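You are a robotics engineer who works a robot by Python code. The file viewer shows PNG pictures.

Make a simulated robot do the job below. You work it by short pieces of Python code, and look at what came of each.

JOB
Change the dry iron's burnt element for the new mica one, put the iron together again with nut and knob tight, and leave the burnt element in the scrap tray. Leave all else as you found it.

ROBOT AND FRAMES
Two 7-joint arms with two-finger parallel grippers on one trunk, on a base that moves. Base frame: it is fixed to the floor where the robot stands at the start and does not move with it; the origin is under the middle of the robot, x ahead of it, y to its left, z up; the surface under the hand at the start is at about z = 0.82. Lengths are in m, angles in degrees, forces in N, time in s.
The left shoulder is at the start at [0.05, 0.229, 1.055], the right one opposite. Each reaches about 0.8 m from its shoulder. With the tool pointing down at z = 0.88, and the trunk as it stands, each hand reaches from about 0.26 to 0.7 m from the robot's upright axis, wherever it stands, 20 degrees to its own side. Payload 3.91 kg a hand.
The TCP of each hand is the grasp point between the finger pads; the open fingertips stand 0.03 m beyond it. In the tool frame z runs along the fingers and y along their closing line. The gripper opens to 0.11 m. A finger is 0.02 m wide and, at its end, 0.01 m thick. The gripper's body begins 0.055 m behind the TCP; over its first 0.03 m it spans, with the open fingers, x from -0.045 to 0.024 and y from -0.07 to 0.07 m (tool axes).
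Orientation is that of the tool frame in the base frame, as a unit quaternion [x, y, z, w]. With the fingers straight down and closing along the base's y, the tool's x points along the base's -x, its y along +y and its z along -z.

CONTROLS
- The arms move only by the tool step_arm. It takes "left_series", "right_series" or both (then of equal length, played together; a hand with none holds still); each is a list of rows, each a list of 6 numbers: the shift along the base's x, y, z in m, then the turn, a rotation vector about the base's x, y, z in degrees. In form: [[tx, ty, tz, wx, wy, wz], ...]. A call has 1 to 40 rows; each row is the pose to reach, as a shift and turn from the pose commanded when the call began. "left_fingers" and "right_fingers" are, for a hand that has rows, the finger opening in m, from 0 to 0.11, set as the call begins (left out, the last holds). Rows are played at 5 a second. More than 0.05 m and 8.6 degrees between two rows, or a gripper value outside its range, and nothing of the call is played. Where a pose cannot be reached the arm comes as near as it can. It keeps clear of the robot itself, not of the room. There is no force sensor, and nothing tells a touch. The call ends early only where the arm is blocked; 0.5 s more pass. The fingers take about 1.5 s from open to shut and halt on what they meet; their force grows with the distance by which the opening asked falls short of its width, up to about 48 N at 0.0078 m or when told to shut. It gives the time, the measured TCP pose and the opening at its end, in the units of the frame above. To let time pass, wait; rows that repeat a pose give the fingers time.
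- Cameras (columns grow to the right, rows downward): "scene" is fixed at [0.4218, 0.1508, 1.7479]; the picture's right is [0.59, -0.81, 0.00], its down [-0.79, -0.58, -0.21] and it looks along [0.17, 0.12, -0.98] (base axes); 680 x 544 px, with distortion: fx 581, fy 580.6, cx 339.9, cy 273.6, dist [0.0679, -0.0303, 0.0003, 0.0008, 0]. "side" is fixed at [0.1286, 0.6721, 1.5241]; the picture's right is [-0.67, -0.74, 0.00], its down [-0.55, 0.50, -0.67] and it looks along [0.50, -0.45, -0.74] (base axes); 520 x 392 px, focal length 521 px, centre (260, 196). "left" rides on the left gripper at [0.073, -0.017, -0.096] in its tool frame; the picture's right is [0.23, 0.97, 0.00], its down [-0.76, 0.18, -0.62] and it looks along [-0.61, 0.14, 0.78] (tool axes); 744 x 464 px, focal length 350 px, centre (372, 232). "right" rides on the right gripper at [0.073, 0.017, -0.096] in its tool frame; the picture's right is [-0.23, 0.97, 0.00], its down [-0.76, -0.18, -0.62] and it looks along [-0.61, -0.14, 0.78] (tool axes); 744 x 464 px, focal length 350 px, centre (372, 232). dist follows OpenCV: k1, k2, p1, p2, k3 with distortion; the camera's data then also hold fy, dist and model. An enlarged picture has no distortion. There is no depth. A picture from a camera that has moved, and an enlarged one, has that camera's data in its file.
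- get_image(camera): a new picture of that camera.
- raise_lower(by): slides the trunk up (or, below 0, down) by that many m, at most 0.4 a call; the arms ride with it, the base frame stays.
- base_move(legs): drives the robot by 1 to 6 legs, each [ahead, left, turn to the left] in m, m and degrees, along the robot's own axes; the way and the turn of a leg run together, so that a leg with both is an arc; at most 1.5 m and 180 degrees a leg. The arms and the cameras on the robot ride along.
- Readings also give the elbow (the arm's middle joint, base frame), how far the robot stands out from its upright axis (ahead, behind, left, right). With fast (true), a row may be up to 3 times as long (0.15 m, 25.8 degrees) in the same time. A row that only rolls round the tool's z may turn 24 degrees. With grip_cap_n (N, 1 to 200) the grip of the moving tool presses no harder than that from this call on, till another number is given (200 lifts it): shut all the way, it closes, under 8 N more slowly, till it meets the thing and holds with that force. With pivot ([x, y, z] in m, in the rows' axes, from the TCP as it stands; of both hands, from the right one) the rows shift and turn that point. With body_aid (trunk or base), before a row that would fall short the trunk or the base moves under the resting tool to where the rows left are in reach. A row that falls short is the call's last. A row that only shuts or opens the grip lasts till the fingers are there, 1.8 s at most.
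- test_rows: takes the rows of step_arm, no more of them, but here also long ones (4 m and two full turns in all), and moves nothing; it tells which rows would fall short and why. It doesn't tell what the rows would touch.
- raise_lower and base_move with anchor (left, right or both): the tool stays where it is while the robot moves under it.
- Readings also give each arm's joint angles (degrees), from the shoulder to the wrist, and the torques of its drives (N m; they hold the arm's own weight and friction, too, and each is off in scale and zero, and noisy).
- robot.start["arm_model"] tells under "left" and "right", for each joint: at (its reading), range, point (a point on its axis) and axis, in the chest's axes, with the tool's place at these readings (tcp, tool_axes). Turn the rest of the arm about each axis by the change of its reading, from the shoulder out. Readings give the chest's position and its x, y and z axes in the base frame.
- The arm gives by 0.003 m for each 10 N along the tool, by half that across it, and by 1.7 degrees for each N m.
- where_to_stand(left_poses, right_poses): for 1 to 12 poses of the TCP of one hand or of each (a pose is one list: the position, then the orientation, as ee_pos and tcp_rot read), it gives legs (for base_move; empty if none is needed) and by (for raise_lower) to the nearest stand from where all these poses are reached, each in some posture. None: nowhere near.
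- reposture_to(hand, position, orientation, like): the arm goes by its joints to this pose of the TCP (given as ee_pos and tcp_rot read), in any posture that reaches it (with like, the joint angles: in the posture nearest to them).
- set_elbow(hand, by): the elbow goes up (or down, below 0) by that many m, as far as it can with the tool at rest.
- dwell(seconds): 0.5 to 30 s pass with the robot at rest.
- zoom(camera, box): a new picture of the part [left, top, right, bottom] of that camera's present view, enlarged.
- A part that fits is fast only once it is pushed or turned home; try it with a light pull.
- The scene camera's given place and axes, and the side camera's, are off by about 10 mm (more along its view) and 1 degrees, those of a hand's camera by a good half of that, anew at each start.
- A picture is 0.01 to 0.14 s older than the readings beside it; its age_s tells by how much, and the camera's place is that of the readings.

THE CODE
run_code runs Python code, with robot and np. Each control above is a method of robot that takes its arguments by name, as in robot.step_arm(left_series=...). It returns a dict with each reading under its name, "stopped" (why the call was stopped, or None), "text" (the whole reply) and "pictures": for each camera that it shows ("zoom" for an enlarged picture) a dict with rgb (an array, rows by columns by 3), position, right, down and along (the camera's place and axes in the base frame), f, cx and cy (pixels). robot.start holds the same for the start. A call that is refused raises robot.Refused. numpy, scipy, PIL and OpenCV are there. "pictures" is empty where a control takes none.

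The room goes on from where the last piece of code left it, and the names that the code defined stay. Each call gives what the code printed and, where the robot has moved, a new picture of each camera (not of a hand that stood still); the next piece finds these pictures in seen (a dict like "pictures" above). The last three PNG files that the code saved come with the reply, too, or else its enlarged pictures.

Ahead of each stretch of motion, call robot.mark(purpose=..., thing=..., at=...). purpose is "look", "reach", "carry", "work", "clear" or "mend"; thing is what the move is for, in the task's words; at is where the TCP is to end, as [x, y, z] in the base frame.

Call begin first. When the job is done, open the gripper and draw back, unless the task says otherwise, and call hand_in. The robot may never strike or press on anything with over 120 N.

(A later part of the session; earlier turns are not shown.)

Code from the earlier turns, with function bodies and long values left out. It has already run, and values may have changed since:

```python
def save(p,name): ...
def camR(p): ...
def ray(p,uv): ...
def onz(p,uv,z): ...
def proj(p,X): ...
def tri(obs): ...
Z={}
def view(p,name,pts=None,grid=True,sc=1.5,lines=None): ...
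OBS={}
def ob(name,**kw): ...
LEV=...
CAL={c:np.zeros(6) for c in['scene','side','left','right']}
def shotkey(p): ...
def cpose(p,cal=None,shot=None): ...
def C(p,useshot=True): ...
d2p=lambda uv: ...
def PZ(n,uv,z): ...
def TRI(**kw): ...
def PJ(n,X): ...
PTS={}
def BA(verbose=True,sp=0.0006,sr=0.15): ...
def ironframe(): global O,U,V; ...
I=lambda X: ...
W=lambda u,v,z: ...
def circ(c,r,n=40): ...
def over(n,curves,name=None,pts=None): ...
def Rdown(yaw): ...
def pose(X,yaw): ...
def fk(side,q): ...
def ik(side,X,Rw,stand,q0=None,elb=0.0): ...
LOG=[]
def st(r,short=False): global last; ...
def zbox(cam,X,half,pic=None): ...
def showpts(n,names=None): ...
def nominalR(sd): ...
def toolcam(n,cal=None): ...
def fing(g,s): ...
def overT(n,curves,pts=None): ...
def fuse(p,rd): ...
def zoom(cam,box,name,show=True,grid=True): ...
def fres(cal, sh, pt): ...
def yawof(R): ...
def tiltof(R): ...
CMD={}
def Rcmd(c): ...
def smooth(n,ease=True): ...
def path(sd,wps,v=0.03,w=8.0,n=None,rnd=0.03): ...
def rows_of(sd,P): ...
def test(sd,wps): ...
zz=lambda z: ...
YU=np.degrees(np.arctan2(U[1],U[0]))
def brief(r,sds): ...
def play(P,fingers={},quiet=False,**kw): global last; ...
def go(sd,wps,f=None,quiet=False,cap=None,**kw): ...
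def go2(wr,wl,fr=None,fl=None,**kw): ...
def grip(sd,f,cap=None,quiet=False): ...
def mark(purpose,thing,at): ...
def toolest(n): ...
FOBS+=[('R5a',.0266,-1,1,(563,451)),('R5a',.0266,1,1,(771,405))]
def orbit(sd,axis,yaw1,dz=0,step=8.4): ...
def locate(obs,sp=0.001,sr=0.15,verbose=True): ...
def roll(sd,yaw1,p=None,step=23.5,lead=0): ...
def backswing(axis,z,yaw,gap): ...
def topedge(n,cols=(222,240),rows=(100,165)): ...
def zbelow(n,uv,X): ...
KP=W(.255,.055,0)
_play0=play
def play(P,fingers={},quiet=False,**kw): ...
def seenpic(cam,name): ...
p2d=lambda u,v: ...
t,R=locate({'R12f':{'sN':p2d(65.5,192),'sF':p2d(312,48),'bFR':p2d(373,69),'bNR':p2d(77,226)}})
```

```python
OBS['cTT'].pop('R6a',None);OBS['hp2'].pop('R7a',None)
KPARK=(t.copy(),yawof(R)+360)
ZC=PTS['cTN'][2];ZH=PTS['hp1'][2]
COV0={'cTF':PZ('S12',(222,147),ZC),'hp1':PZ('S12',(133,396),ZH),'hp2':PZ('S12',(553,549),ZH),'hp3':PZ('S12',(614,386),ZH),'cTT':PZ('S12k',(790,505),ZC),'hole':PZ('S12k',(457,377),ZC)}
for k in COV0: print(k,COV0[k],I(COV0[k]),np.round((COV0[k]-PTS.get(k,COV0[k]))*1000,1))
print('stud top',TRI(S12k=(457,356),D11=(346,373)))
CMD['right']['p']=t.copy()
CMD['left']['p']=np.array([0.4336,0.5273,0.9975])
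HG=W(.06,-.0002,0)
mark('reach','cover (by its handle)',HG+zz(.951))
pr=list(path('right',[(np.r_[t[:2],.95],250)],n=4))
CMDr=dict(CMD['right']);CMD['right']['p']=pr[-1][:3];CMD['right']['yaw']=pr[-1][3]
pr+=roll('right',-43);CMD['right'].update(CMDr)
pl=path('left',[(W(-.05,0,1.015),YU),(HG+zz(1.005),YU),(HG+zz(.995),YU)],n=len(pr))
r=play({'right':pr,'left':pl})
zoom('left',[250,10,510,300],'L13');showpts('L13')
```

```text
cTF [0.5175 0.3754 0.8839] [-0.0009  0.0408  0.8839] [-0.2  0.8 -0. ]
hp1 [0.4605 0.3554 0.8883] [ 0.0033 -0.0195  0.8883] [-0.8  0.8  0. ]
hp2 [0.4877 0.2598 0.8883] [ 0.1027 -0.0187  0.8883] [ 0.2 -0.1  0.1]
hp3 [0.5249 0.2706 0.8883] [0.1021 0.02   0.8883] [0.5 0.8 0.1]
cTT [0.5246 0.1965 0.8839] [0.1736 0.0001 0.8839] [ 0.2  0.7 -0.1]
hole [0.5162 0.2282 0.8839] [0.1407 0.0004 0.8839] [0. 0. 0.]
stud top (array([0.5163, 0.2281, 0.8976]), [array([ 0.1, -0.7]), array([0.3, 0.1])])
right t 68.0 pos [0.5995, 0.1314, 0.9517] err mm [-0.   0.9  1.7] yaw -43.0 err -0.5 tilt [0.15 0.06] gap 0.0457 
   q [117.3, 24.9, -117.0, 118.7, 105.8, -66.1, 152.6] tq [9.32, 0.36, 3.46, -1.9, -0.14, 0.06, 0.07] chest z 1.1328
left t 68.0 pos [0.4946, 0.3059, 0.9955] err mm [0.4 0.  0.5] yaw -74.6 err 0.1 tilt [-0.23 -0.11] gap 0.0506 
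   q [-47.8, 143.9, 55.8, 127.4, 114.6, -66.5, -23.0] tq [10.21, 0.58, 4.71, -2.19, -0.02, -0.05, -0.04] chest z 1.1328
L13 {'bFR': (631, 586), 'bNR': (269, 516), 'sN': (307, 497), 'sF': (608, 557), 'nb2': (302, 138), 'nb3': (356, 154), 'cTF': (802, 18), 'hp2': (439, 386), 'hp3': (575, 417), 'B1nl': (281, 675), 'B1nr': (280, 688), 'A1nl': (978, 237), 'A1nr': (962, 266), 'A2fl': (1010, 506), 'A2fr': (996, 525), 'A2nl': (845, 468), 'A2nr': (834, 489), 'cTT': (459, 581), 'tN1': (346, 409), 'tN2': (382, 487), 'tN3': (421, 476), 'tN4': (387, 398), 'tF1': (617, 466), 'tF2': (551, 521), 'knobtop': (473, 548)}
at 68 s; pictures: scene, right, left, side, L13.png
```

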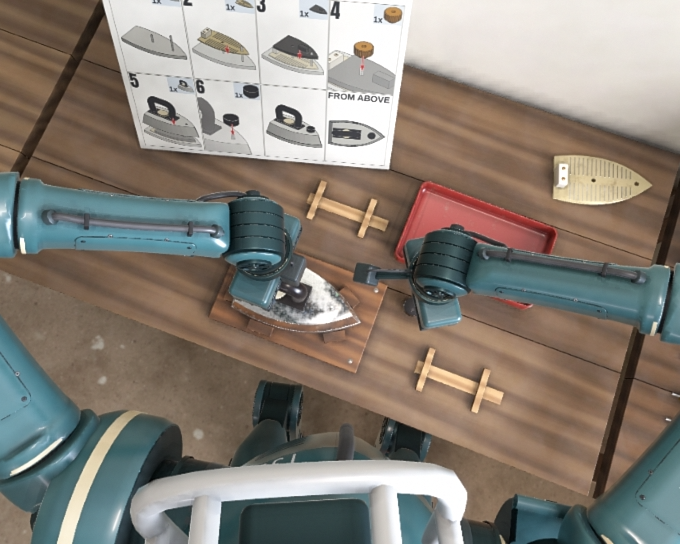

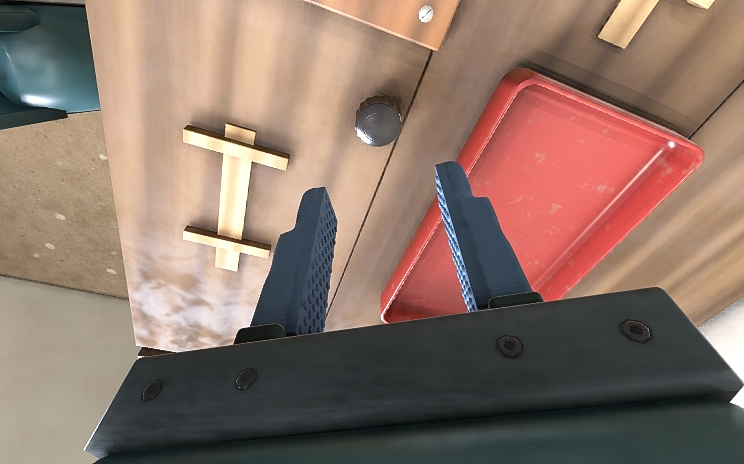

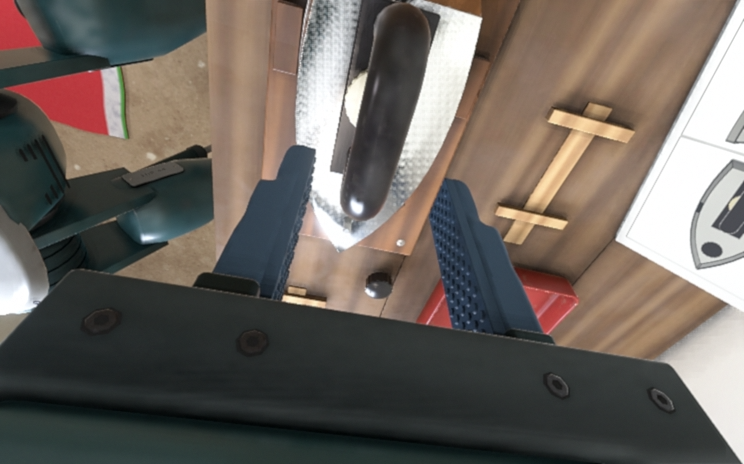

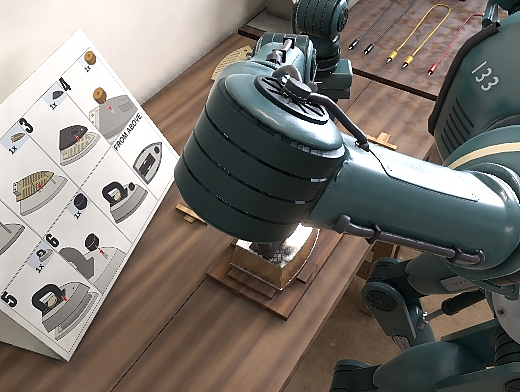

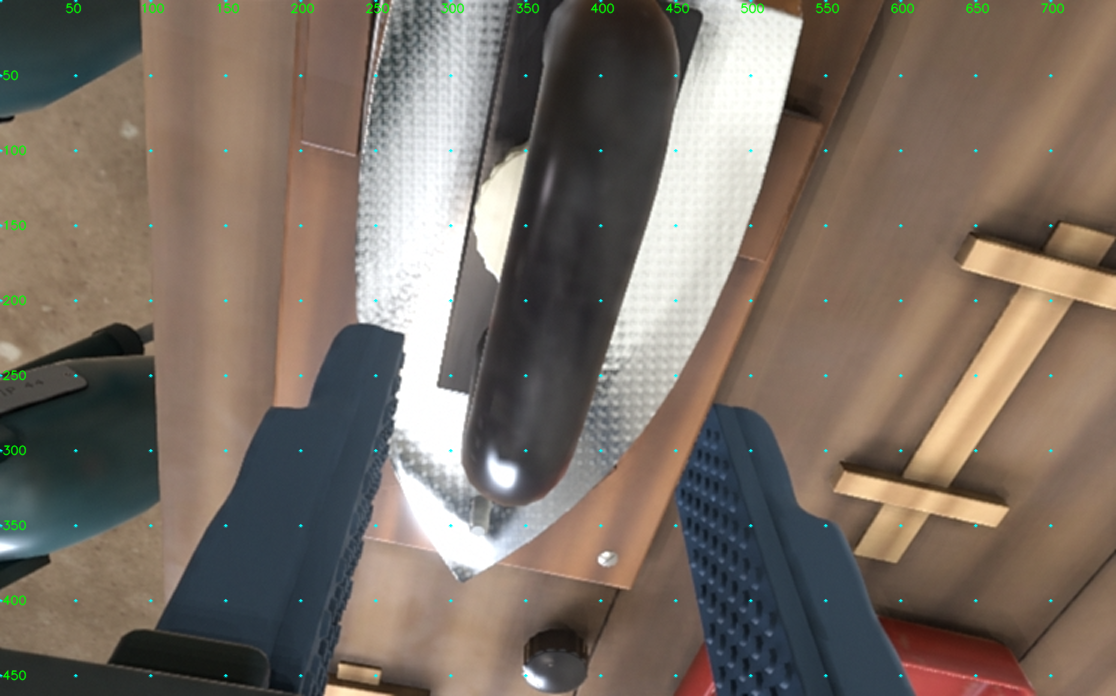

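```python
t,R=locate({'L13':{'nb2':(301,141),'nb3':(356,156),'sF':(608,558),'bFR':(630,589),'A1nl':(976,241),'A1nr':(960,268),'A2fl':(1009,508),'A2fr':(996,527),'A2nl':(845,470),'A2nr':(834,490)}})
FOBS+=[('L13',.0506,-1,1,(404,333)),('L13',.0506,1,1,(713,404))]
print(fres(CAL,0,0)[-7:])
# handle bar edges, in the iron frame
for z in(.943,.946):
    print(z,[I(PZ('L13',uv,z)) for uv in[(530,130),(668,130),(488,350),(605,350)]])
    print('  S',[I(PZ('S12',uv,z)) for uv in[(380,302),(345,400)]])
test('left',[(HG+zz(.951),YU+.4),(HG+zz(1.02),YU),(W(-.2,0,1.02),YU),(W(-.2,0,.935),YU)])
```

```text
tool [0.4955 0.3066 0.9963] yaw -74.36 [-0.2435 -0.0845] res [ 0.3 -0.  -0.   0.4 -0.4  0.5  0.3 -0.5  0.6 -1.1  0.6  0.1 -0.1 -0.1 -0.5 -0.1 -0.4  0.  -0.5  0.5] vs cmd [1.3 0.8 1.3]
[ 0.4833 -0.0308  0.4735 -1.3545 -0.1681  0.907  -0.022 ]
0.943 [array([ 0.0213, -0.0119,  0.943 ]), array([0.0159, 0.0099, 0.943 ]), array([ 0.0612, -0.0105,  0.943 ]), array([0.0557, 0.0112, 0.943 ])]
  S [array([0.056 , 0.0108, 0.943 ]), array([ 0.057 , -0.0111,  0.943 ])]
0.946 [array([ 0.0206, -0.012 ,  0.946 ]), array([0.0153, 0.0094, 0.946 ]), array([ 0.0597, -0.0107,  0.946 ]), array([0.0543, 0.0106, 0.946 ])]
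  S [array([0.0566, 0.0103, 0.946 ]), array([ 0.0575, -0.0114,  0.946 ])]
every row is in reach
at 68 s; pictures: scene, side
```

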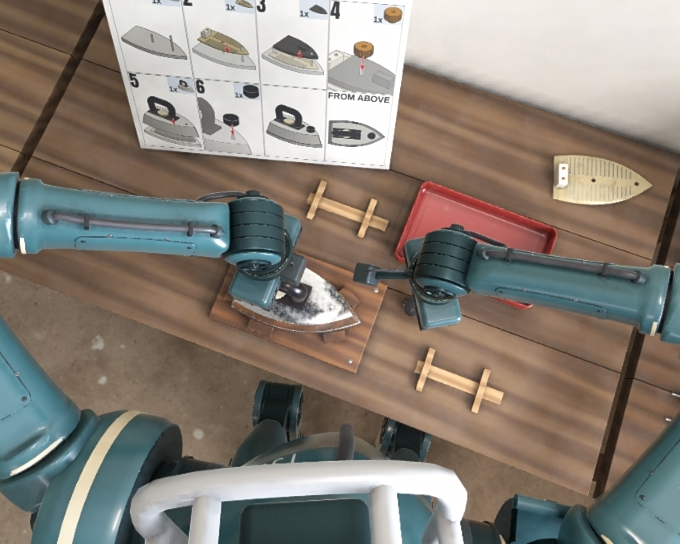

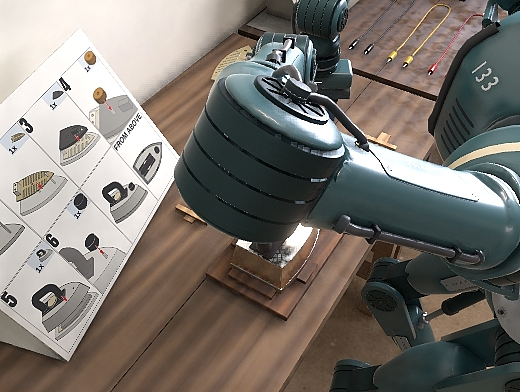

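```python
CMD['left']['p']=t.copy();CMD['left']['yaw']=yawof(R)
HG=W(.06,0,0);YC=YU+.45
r=go('left',[(HG+zz(.975),YC),(HG+zz(.95),YC)],f=.04,v=.012)
zoom('left',[230,10,530,300],'L14');showpts('L14')
```

```text
left t 69.4 pos [0.4934, 0.3056, 0.9508] err mm [-1.  -0.3  0.8] yaw -74.1 err -0.3 tilt [-0.23 -0.11] gap 0.0411 
   q [-52.5, 146.3, 51.4, 128.6, 107.3, -60.3, -19.1] tq [10.39, 0.65, 4.67, -1.67, -0.08, 0.08, 0.02] chest z 1.1328
L14 {'bFR': (644, 667), 'bNR': (239, 594), 'sN': (281, 574), 'sF': (619, 637), 'nb2': (263, 184), 'nb3': (328, 202), 'nb4': (344, 17), 'cTF': (872, 52), 'hp2': (424, 480), 'hp3': (585, 514), 'A1nl': (1051, 293), 'A1nr': (1030, 325), 'A2fl': (1070, 583), 'A2fr': (1054, 603), 'A2nl': (887, 543), 'A2nr': (874, 565), 'cTT': (451, 684), 'tN1': (321, 484), 'tN2': (365, 566), 'tN3': (408, 555), 'tN4': (368, 472), 'tF1': (630, 545), 'tF2': (555, 602), 'knobtop': (465, 665)}
at 69 s; pictures: scene, left, side, L14.png
```

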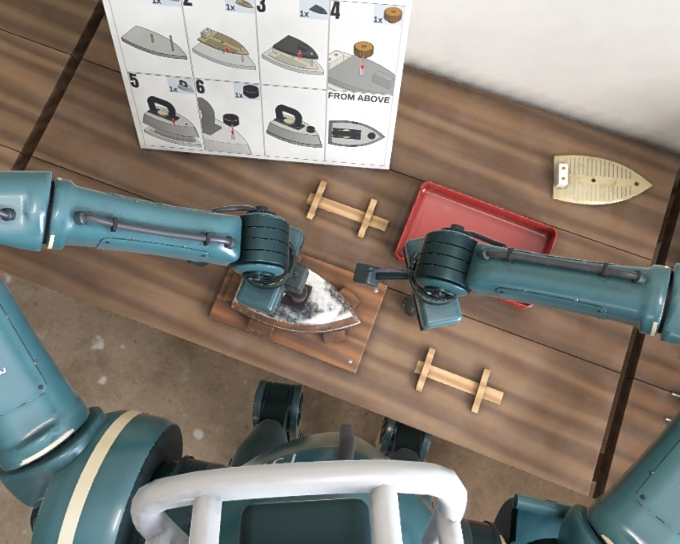

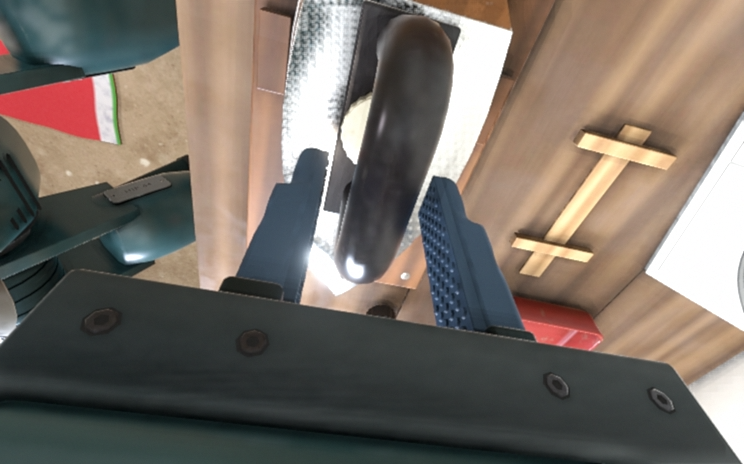

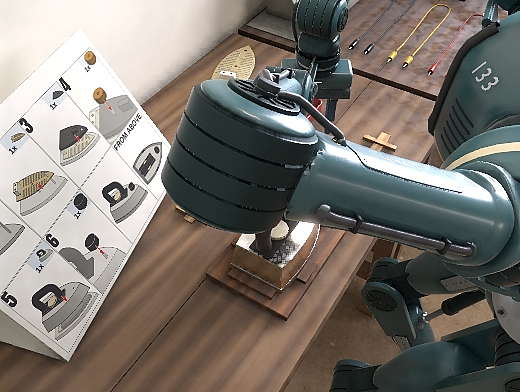

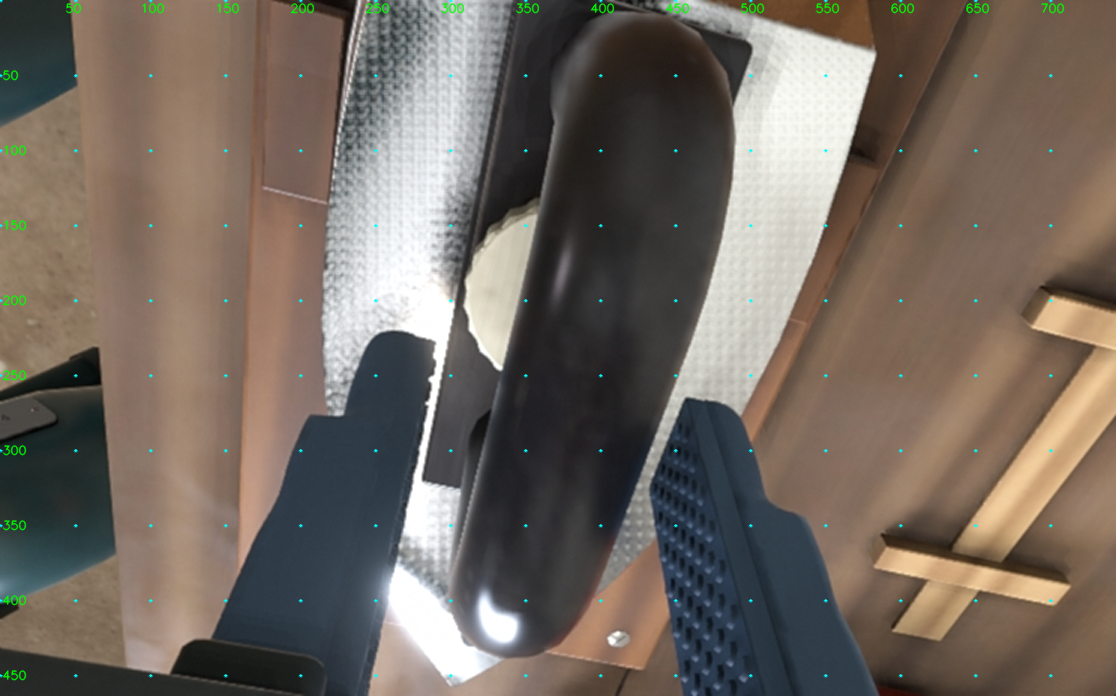

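```python
t,R=locate({'L14':{'nb2':(262,187),'nb3':(327,204),'sF':(619,638),'bFR':(643,669),'A1nl':(1049,293),'A1nr':(1029,325),'A2fl':(1069,584),'A2fr':(1053,604),'A2nl':(886,543),'A2nr':(874,566)}})
print(I(t))
r=grip('left',0)
zoom('left',[230,10,530,300],'L15',False)
zoom('scene',[285,275,375,345],'S15')
CGR=dict(p=CMD['left']['p'].copy(),yaw=CMD['left']['yaw'])
mark('carry','cover',W(-.2,0,.93))
r=go('left',[(CGR['p']+zz(.02),CGR['yaw'])],v=.006)
zoom('left',[230,10,530,300],'L16')
zoom('scene',[285,275,375,345],'S16')
```

```text
tool [0.4947 0.3054 0.9512] yaw -74.43 [-0.2436 -0.0317] res [ 0.  -0.4 -0.1  0.2 -0.5  0.1  0.4 -0.8  0.2  0.5  0.   0.5  0.4 -0.3  0.3 -0.4  0.1  0.5 -0.7 -0.2] vs cmd [ 0.4 -0.6  1.2]
[0.0607 0.0002 0.9512]
left t 70.1 pos [0.4931, 0.3055, 0.9508] err mm [-1.3 -0.4  0.8] yaw -74.1 err -0.3 tilt [0.07 0.09] gap 0.0216 
   q [-52.3, 146.4, 51.3, 128.9, 106.7, -60.1, -18.6] tq [9.8, 0.94, 4.13, -2.03, -0.07, 0.01, -0.03] chest z 1.1328
left t 71.6 pos [0.493, 0.3063, 0.9699] err mm [-1.4  0.4 -0.1] yaw -74.1 err -0.3 tilt [0. 0.] gap 0.0216 
   q [-49.8, 145.2, 52.9, 128.8, 110.3, -62.5, -20.6] tq [10.66, 0.46, 5.43, -2.8, 0.07, -0.03, -0.07] chest z 1.1328
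at 72 s; pictures: scene, left, side, S15.png, L16.png, S16.png
```

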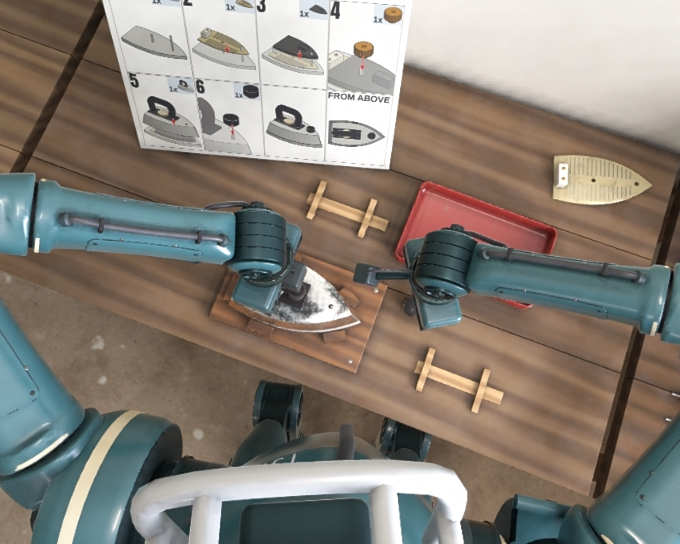

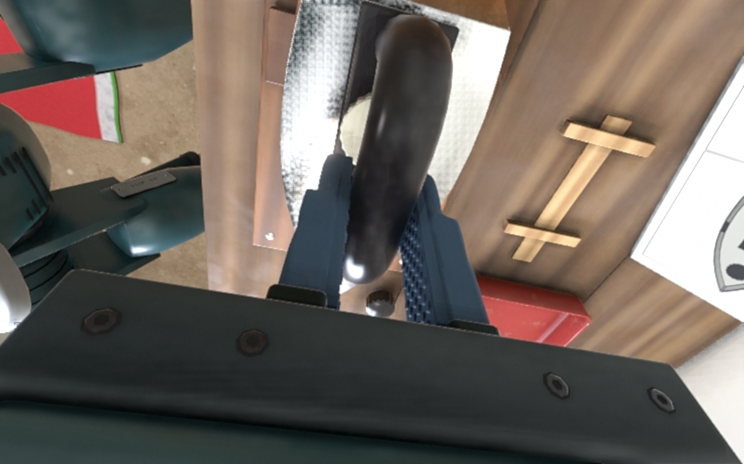

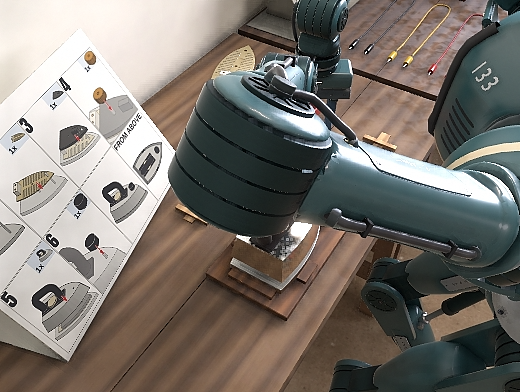

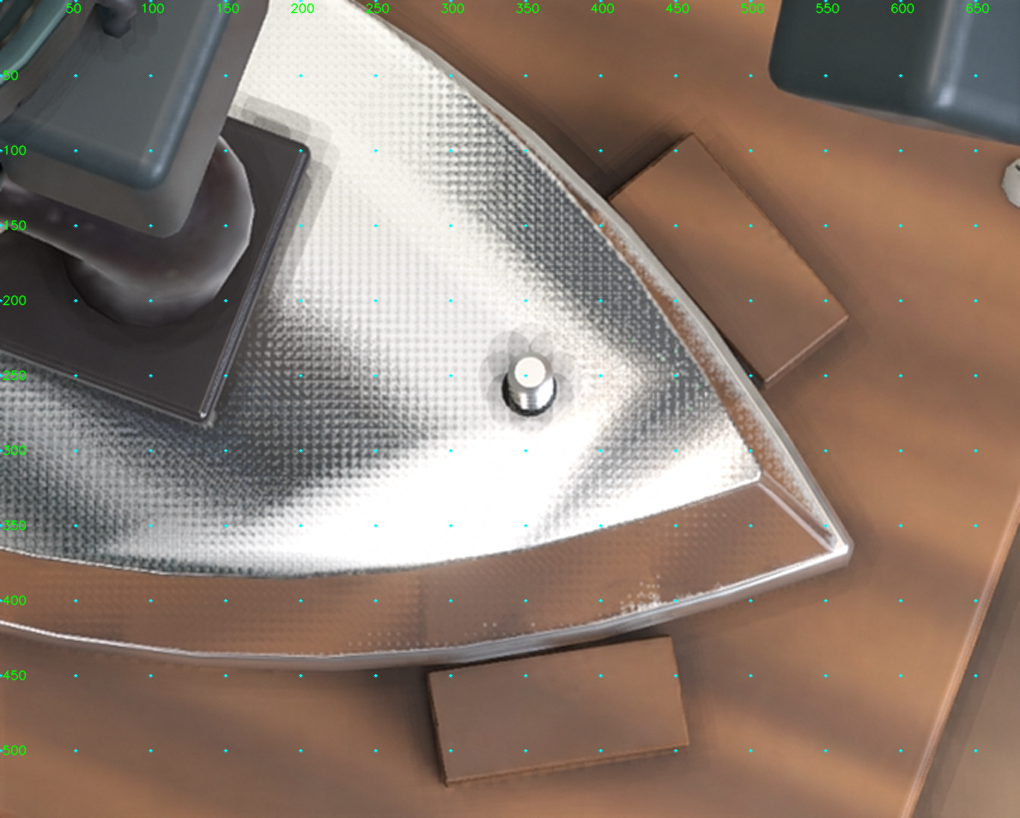

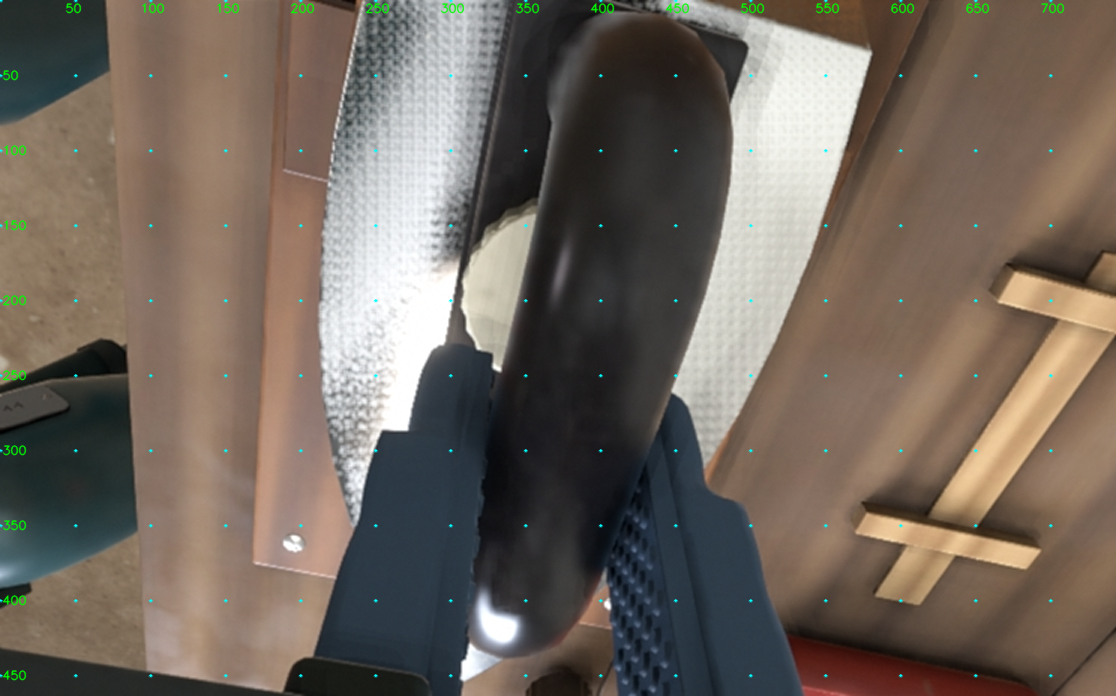

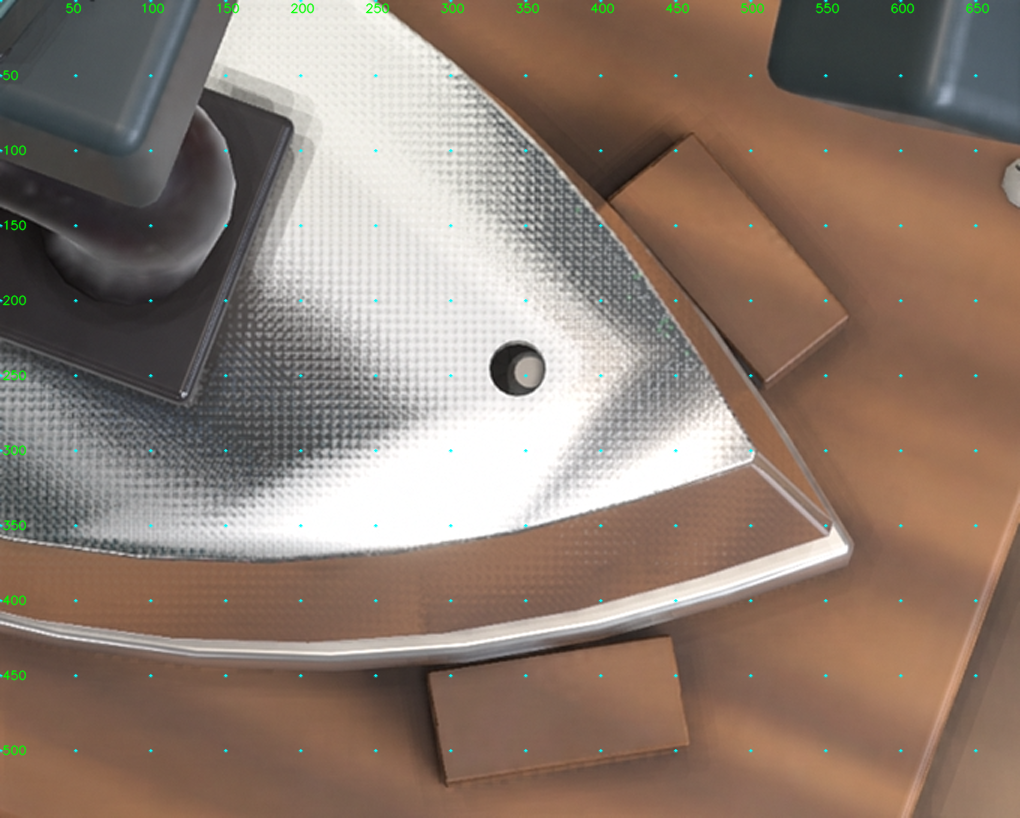

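```python
CPK=W(-.2,-.005,.96)
mark('carry','cover',CPK)
r=go('left',[(CGR['p']+zz(.085),CGR['yaw']),(W(-.17,-.005,1.035),CGR['yaw']),(CPK,CGR['yaw'])],v=.025,rnd=.02)
zoom('scene',[222,235,372,345],'S17');zoom('side',[225,175,345,295],'D17')
```

```text
left t 75.7 pos [0.4202, 0.5542, 0.9584] err mm [-0.3 -1.1 -1.6] yaw -74.1 err -0.3 tilt [0. 0.] gap 0.0216 
   q [-39.5, 100.1, 38.3, 116.2, 96.3, -85.1, -66.5] tq [9.01, 7.58, 6.6, -0.81, -0.14, -0.04, 0.05] chest z 1.1323
at 76 s; pictures: scene, left, side, S17.png, D17.png
```

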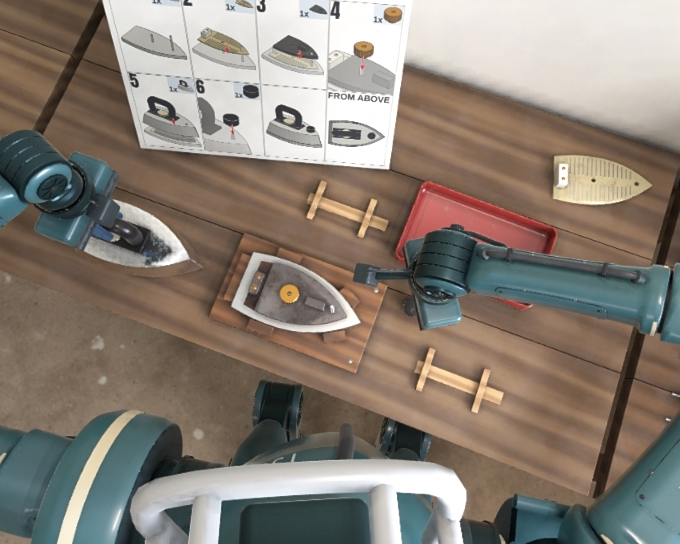

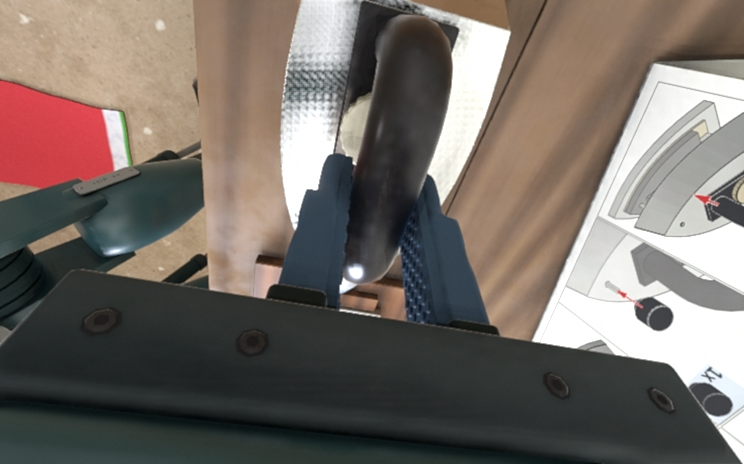

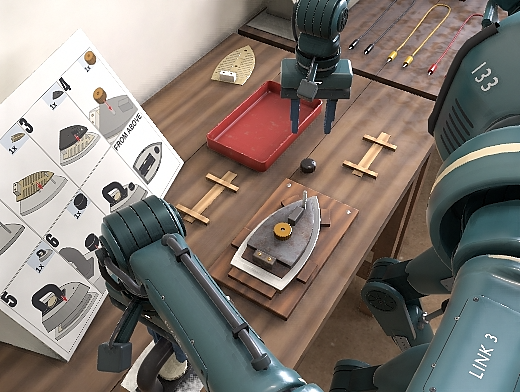

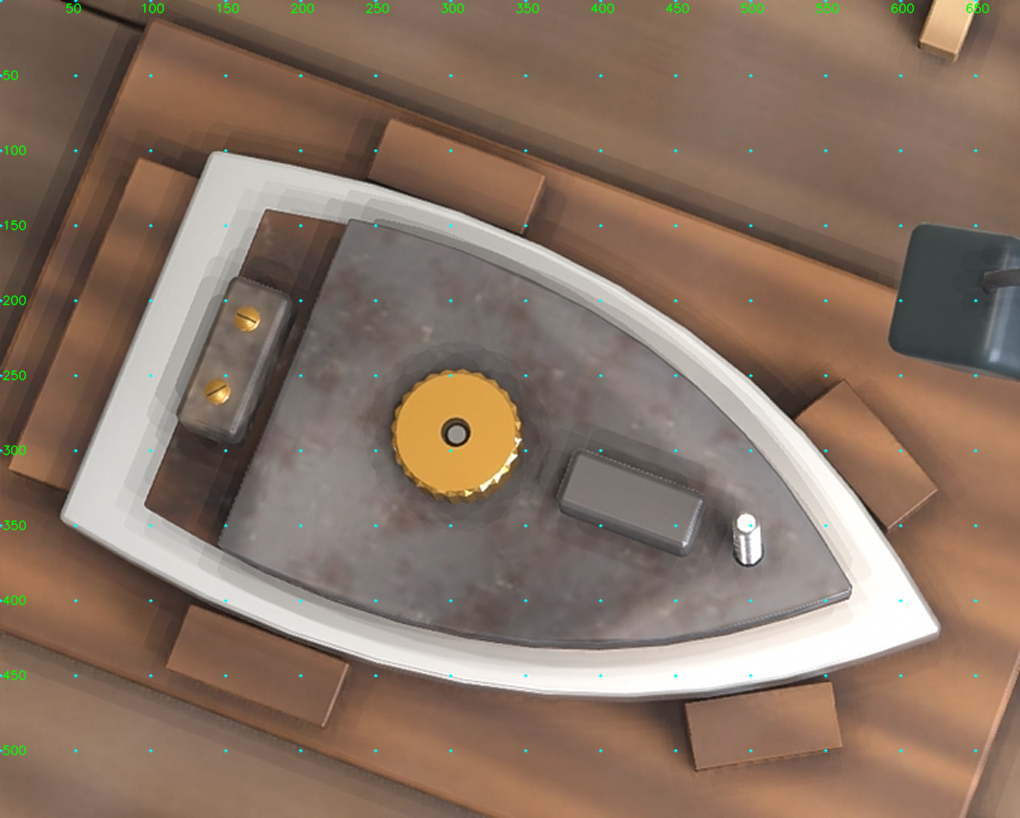

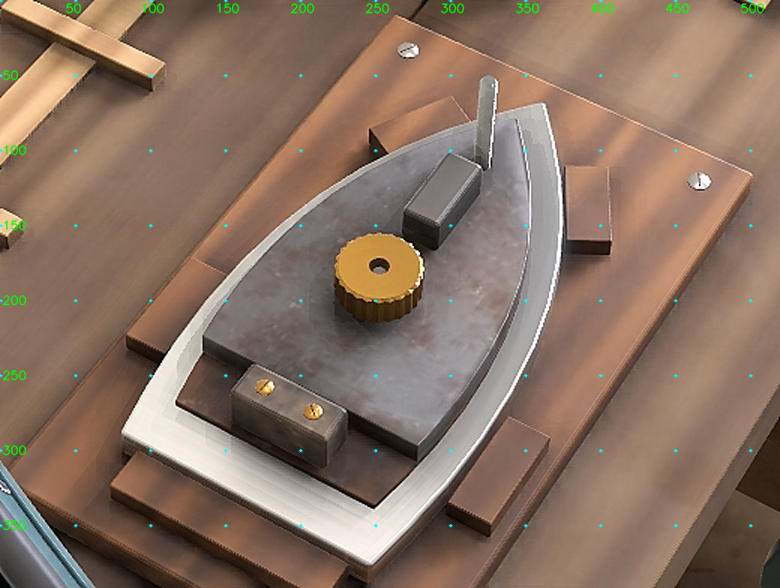

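```python
IN={'nut':TRI(S17=(456,432),D17=(379,265)),'sHF':TRI(S17=(212,152),D17=(122,436)),'sHN':TRI(S17=(61,516),D17=(369,566)),'sT':TRI(S17=(940,630),D17=(544,103)),
'pHF':TRI(S17=(350,219),D17=(203,335)),'pHN':TRI(S17=(218,542),D17=(417,445)),'pT':TRI(S17=(851,590),D17=(517,118)),
'oHF':TRI(S17=(266,210),D17=(176,402)),'oHN':TRI(S17=(145,505),D17=(375,504)),'oSF':TRI(S17=(247,319),D17=(265,387)),'oSN':TRI(S17=(217,391),D17=(313,411)),
'lugHF':TRI(S17=(578,449),D17=(403,207)),'lugHN':TRI(S17=(557,504),D17=(438,223)),'lugTF':TRI(S17=(704,493),D17=(450,152)),'lugTN':TRI(S17=(683,548),D17=(482,166)),'stud':TRI(S17=(746,523),D17=(489,79))}
for k,(X,e) in IN.items(): print(k,X,I(X),e)
zoom('scene',[240,250,320,320],'S17b');zoom('side',[245,205,315,280],'D17b')
```

```text
nut [0.4976 0.2955 0.8726] [0.0709 0.0003 0.8726] [array([ 0. , -0.4]), array([0.3, 0.1])]
sHF [0.52   0.3879 0.8415] [-0.0122  0.0465  0.8415] [array([-0. ,  0.2]), array([-0.1, -0. ])]
sHN [0.4307 0.3629 0.8423] [-0.0118 -0.0463  0.8423] [array([ 0. , -0.1]), array([0.1, 0. ])]
sT [0.5287 0.1825 0.8423] [0.1881 0.0003 0.8423] [array([-0. ,  0.3]), array([-0.2, -0.1])]
pHF [0.5247 0.3485 0.8556] [0.027  0.0405 0.8556] [array([ 0. , -0.2]), array([0.2, 0.1])]
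pHN [0.4468 0.327  0.8554] [ 0.027  -0.0402  0.8554] [array([ 0. , -0.1]), array([0.1, 0. ])]
pT [0.5227 0.2037 0.8549] [0.1661 0.0002 0.8549] [array([-0. ,  0.1]), array([-0.1, -0. ])]
oHF [0.516  0.3681 0.8456] [0.0059 0.0374 0.8456] [array([ 0. , -0.2]), array([0.1, 0. ])]
oHN [0.444  0.3478 0.8464] [ 0.0063 -0.0374  0.8464] [array([-0.,  0.]), array([-0., -0.])]
oSF [0.4912 0.3515 0.8637] [0.0153 0.009  0.8637] [array([ 0. , -0.2]), array([0.1, 0. ])]
oSN [0.4739 0.3467 0.8641] [ 0.0153 -0.0089  0.8641] [array([ 0. , -0.3]), array([0.2, 0.1])]
lugHF [0.5109 0.2714 0.8707] [0.0977 0.0068 0.8707] [array([ 0.1, -0.9]), array([0.6, 0.2])]
lugHN [0.4981 0.2677 0.8708] [ 0.0979 -0.0065  0.8708] [array([ 0.1, -0.9]), array([0.6, 0.2])]
lugTF [0.519  0.2422 0.8696] [0.128  0.0069 0.8696] [array([-0.1,  1.3]), array([-0.8, -0.3])]
lugTN [0.5065 0.2388 0.8702] [ 0.128  -0.0061  0.8702] [array([ 0. , -0.1]), array([0., 0.])]
stud [0.5162 0.228  0.8978] [0.141  0.0004 0.8978] [array([ 0. , -0.1]), array([0.1, 0. ])]
at 76 s; pictures: S17b.png, D17b.png
```

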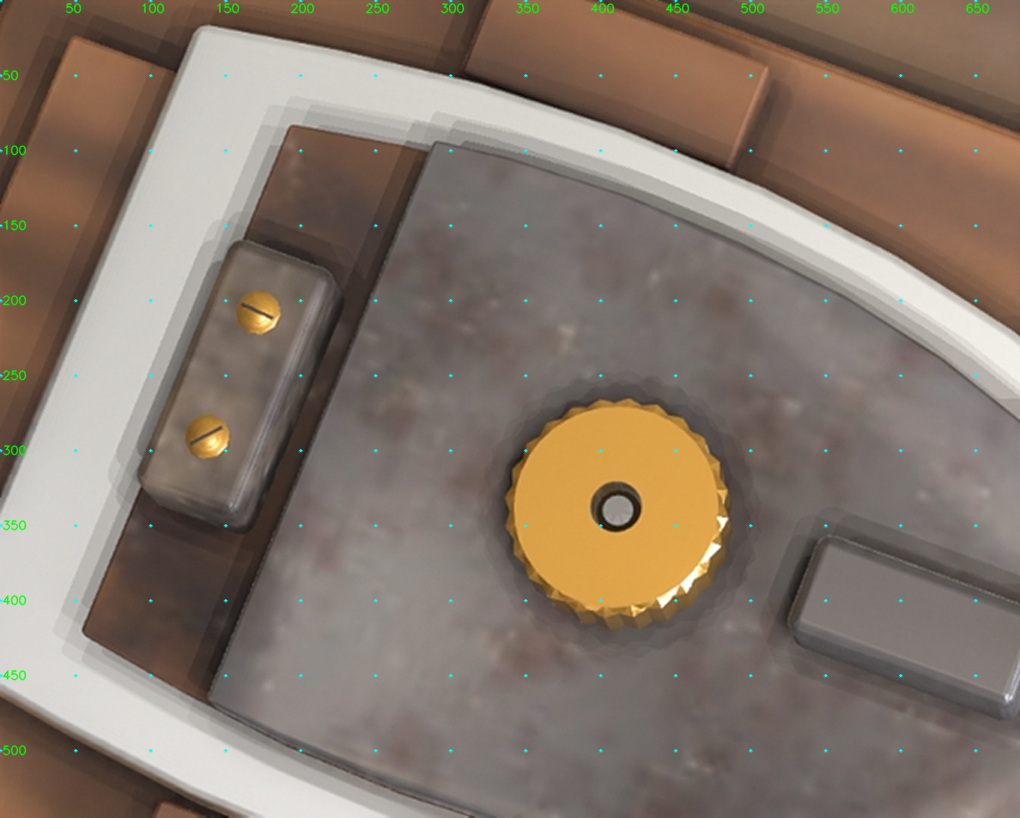

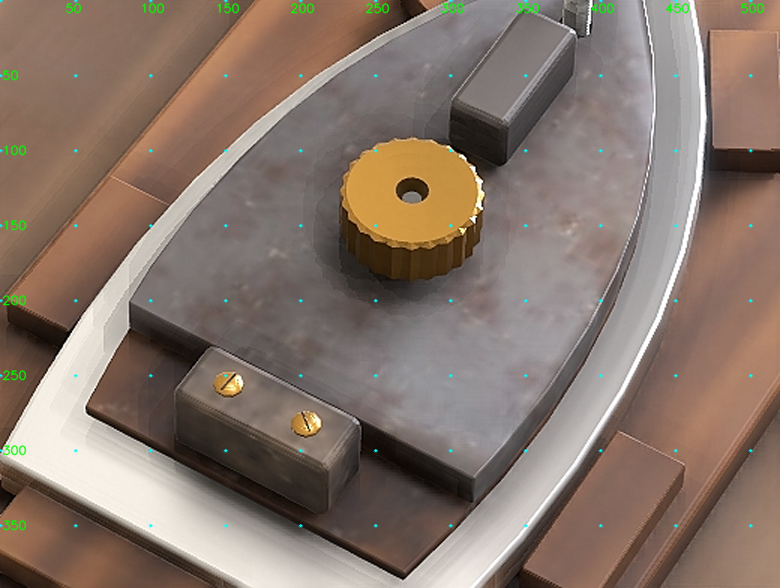

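```python
NT,e=TRI(S17b=(616,506),D17b=(412,190));print('nut top',NT,I(NT),e)
print('nut r',np.linalg.norm(PZ('S17b',(505,503),.872)-PZ('S17b',(728,510),.872))/2,'hole r',np.linalg.norm(PZ('S17b',(591,506),.872)-PZ('S17b',(641,506),.872))/2)
print('rear stud top',TRI(S17b=(618,510),D17b=(412,201)))
print('lug face',I(PZ('S17b',(805,578),.869)),I(PZ('D17b',(502,165),.8555)),I(PZ('D17b',(452,143),.8555)))
print('knurl bottom',zbelow('D17b',(412,280),PZ('D17b',(412,251),.8716)))
print('elem top',TRI(S17b=(82,630),D17b=(404,571)),TRI(S17b=(290,126),D17b=(86,406)),zbelow('D17b',(404,579),PZ('D17b',(404,571),.8455)))
cs=[circ(np.r_[NT[:2],.8726],.0146),circ(np.r_[NT[:2],.8605],.0146),circ(np.r_[NT[:2],.8705],.0254)]
def box(u0,u1,v0,v1,z): return np.array([W(u0,v0,z),W(u1,v0,z),W(u1,v1,z),W(u0,v1,z),W(u0,v0,z)])
cs+=[box(.097,.129,-.007,.007,.8705),box(.097,.129,-.007,.007,.8555),box(.0082,.0222,-.018,.018,.8635),box(.0082,.0222,-.018,.018,.8455)]
over('S17b',cs);over('D17b',cs)
```

```text
nut top [0.4976 0.2956 0.8724] [0.0708 0.0004 0.8724] [array([ 0. , -0.3]), array([0.2, 0.1])]
nut r 0.014671850334152293 hole r 0.003286185623630667
rear stud top (array([0.4975, 0.2957, 0.8689]), [array([-0. ,  0.2]), array([-0.1, -0. ])])
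lug face [0.0971 0.0006 0.869 ] [ 0.0985 -0.0055  0.8555] [0.0981 0.0064 0.8555]
knurl bottom 0.862064424999414
elem top (array([0.4441, 0.3481, 0.8468]), [array([ 0. , -0.2]), array([0.1, 0. ])]) (array([0.516 , 0.3681, 0.8464]), [array([ 0. , -1.1]), array([0.7, 0.2])]) 0.8426867773461556
at 76 s; pictures: S17b.png, D17b.png
```

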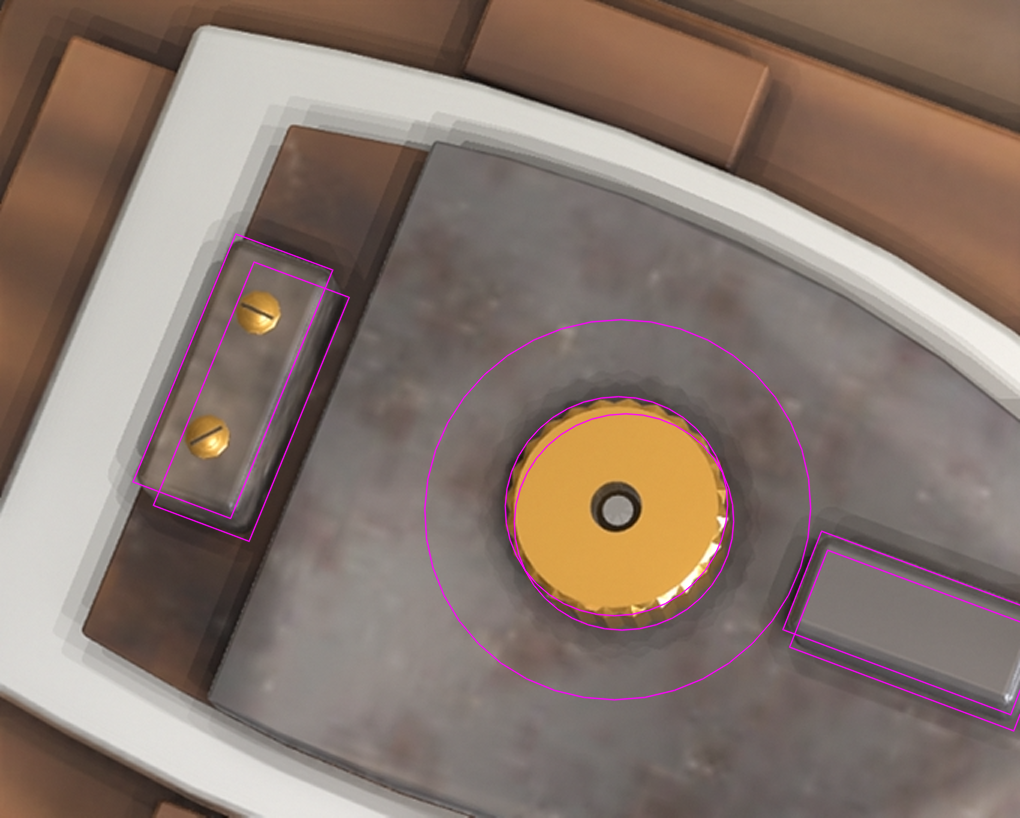

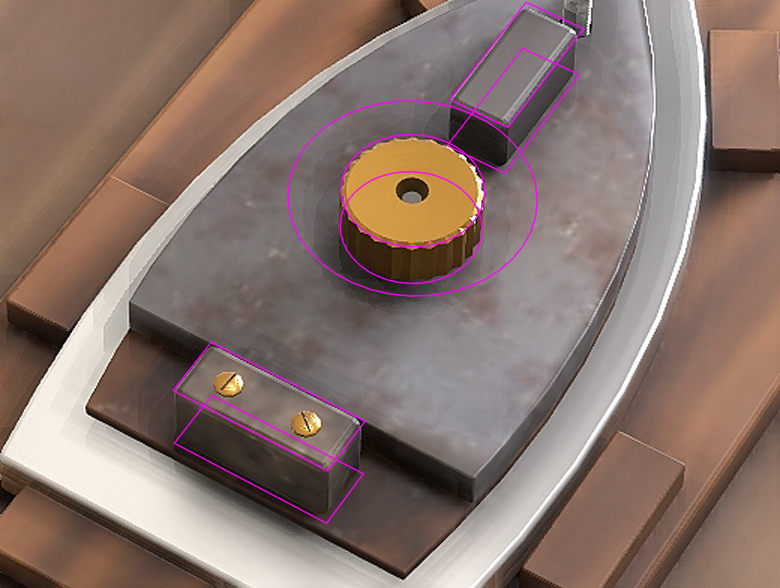

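```python
NX=np.r_[NT[:2],0];ZN=.893
CMD['right']['yaw']=-43.4
mark('reach','nut',NX+zz(ZN))
r=go('right',[(NX+zz(.955),-43),(NX+zz(.91),-43),(NX+zz(ZN),-43)],f=.042,v=.022,rnd=.02)
zoom('right',[230,60,530,300],'R18');showpts('R18')
```

```text
right t 78.9 pos [0.4984, 0.2958, 0.8931] err mm [0.8 0.2 0.1] yaw -43.0 err -0.2 tilt [0.15 0.06] gap 0.0414 
   q [106.8, -11.2, -113.4, 92.0, 107.2, -63.8, 163.3] tq [9.29, 2.27, 3.43, -2.77, -0.19, 0.07, 0.03] chest z 1.132
R18 {'bNR': (79, 688), 'sN': (142, 667), 'nb2': (144, 135), 'nb3': (245, 170), 'hp2': (372, 620), 'hp3': (614, 676), 'A2nl': (996, 666), 'A2nr': (974, 692), 'tN1': (210, 559), 'tN2': (267, 669), 'tN3': (331, 658), 'tN4': (280, 548), 'tF1': (650, 661)}
at 79 s; pictures: scene, right, side, R18.png
```

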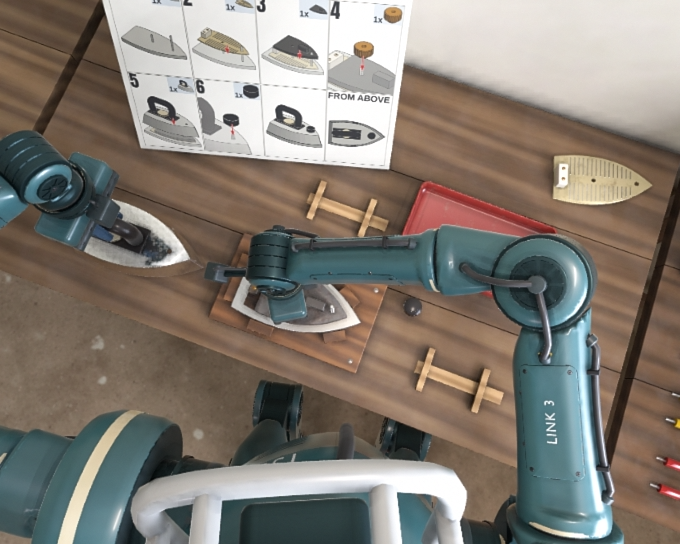

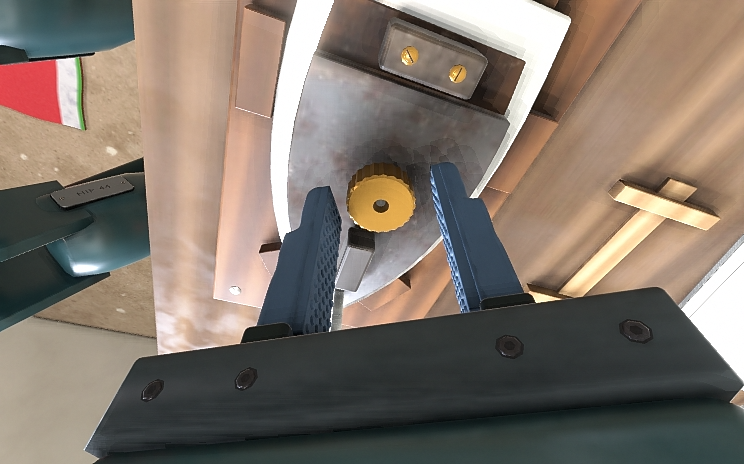

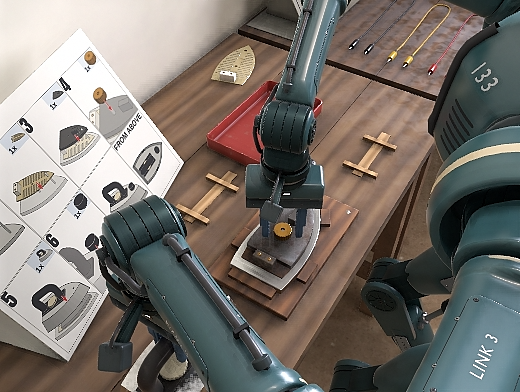

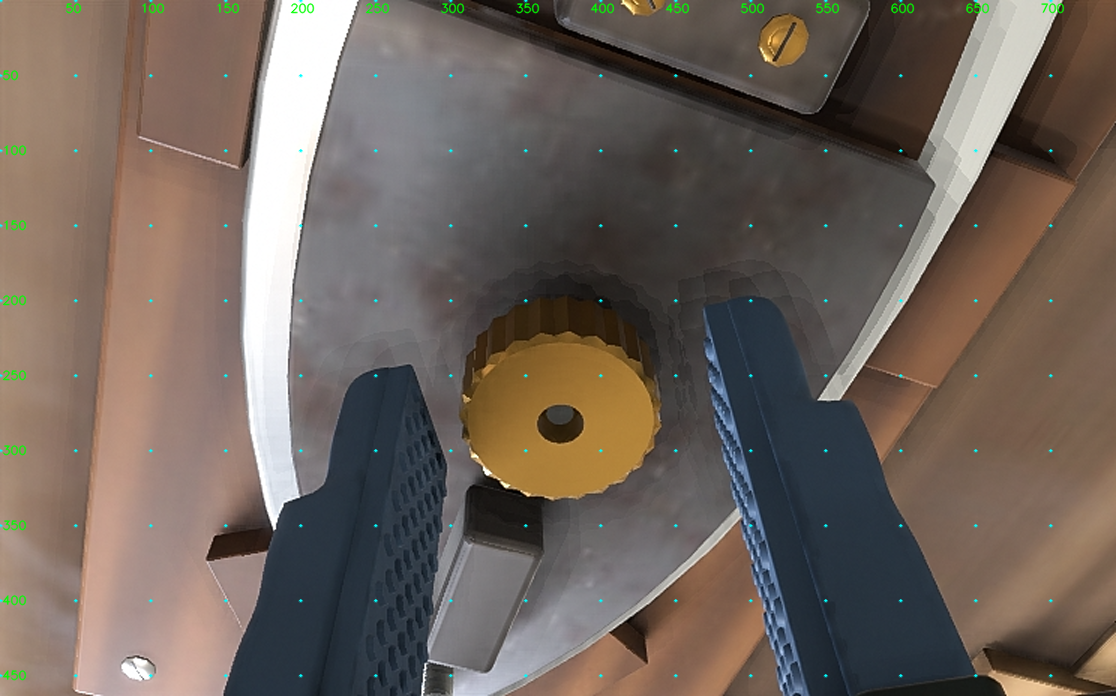

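```python
ob('fb1',S17=(393,118),R2a=(800,155),D17=(126,334));ob('fb2',S17=(545,175),R2a=(633,165),D17=(194,259))
for k in('fb1','fb2'): PTS[k],e=TRI(**OBS[k]);print(k,PTS[k],e)
LEV['blk']+=['fb1','fb2']
t,R=locate({'R18':{'sN':(138,668),'bNR':(74,690),'nb2':(138,136),'nb3':(240,168),'tN1':(206,560),'tF1':(647,662),'fb1':(1074,183),'fb2':(936,387)}})
X=PZ('R18',(560,423),NT[2]);print('nut',X,NT,'in tool',R.inv().apply(X-t))
```

```text
fb1 [0.552  0.3595 0.8395] [array([-1.7, -0.9]), array([-1.8, -0.4]), array([-0.1, -0.2])]
fb2 [0.5622 0.3212 0.8382] [array([0.4, 0.9]), array([ 0.2, -1. ]), array([-1.1, -0.4])]
tool [0.4984 0.2962 0.8937] yaw -43.18 [0.1188 0.2023] res [ 0.1  0.3  0.6 -0.4  0.1 -0.4 -0.2  1.  -0.4 -0.1 -0.3 -0.1  1.8  0.8 -1.7 -1.2] vs cmd [0.9 0.6 0.7]
nut [0.4973 0.2957 0.8724] [0.4976 0.2956 0.8724] in tool [ 0.0004 -0.0012  0.0213]
at 79 s; pictures: none, as the robot has not moved
```

```python
CMD['right']['p']=t.copy()
mark('work','nut (unscrew)',NX+zz(ZN))
r=play({'right':[np.r_[NX+zz(ZN),-43]]*4},{'right':0})
r=play({'right':[np.r_[NX+zz(ZN),y] for y in(-40,-34,-26,-18,-10,-5)]});NTURN=38
zoom('right',[270,140,450,310],'R19');zoom('side',[255,195,325,255],'D19')
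```

```text
right t 79.7 pos [0.4977, 0.2945, 0.8927] err mm [ 0.1 -1.1 -0.3] yaw -43.0 err 0.3 tilt [0.26 0.02] gap 0.0267 
   q [106.7, -11.2, -113.4, 92.1, 107.0, -63.8, 163.2] tq [9.47, 3.05, 3.86, -3.14, -0.13, 0.04, 0.18] chest z 1.1319
right t 81.3 pos [0.4977, 0.2945, 0.8928] err mm [ 0.1 -1.1 -0.2] yaw -5.0 err 0.2 tilt [0.   0.11] gap 0.0267 
   q [103.8, -10.1, -110.9, 92.1, 103.7, -66.8, 126.2] tq [8.5, 1.65, 4.6, -1.74, -0.13, 0.52, 0.0] chest z 1.1319
at 81 s; pictures: scene, right, side, R19.png, D19.png
```

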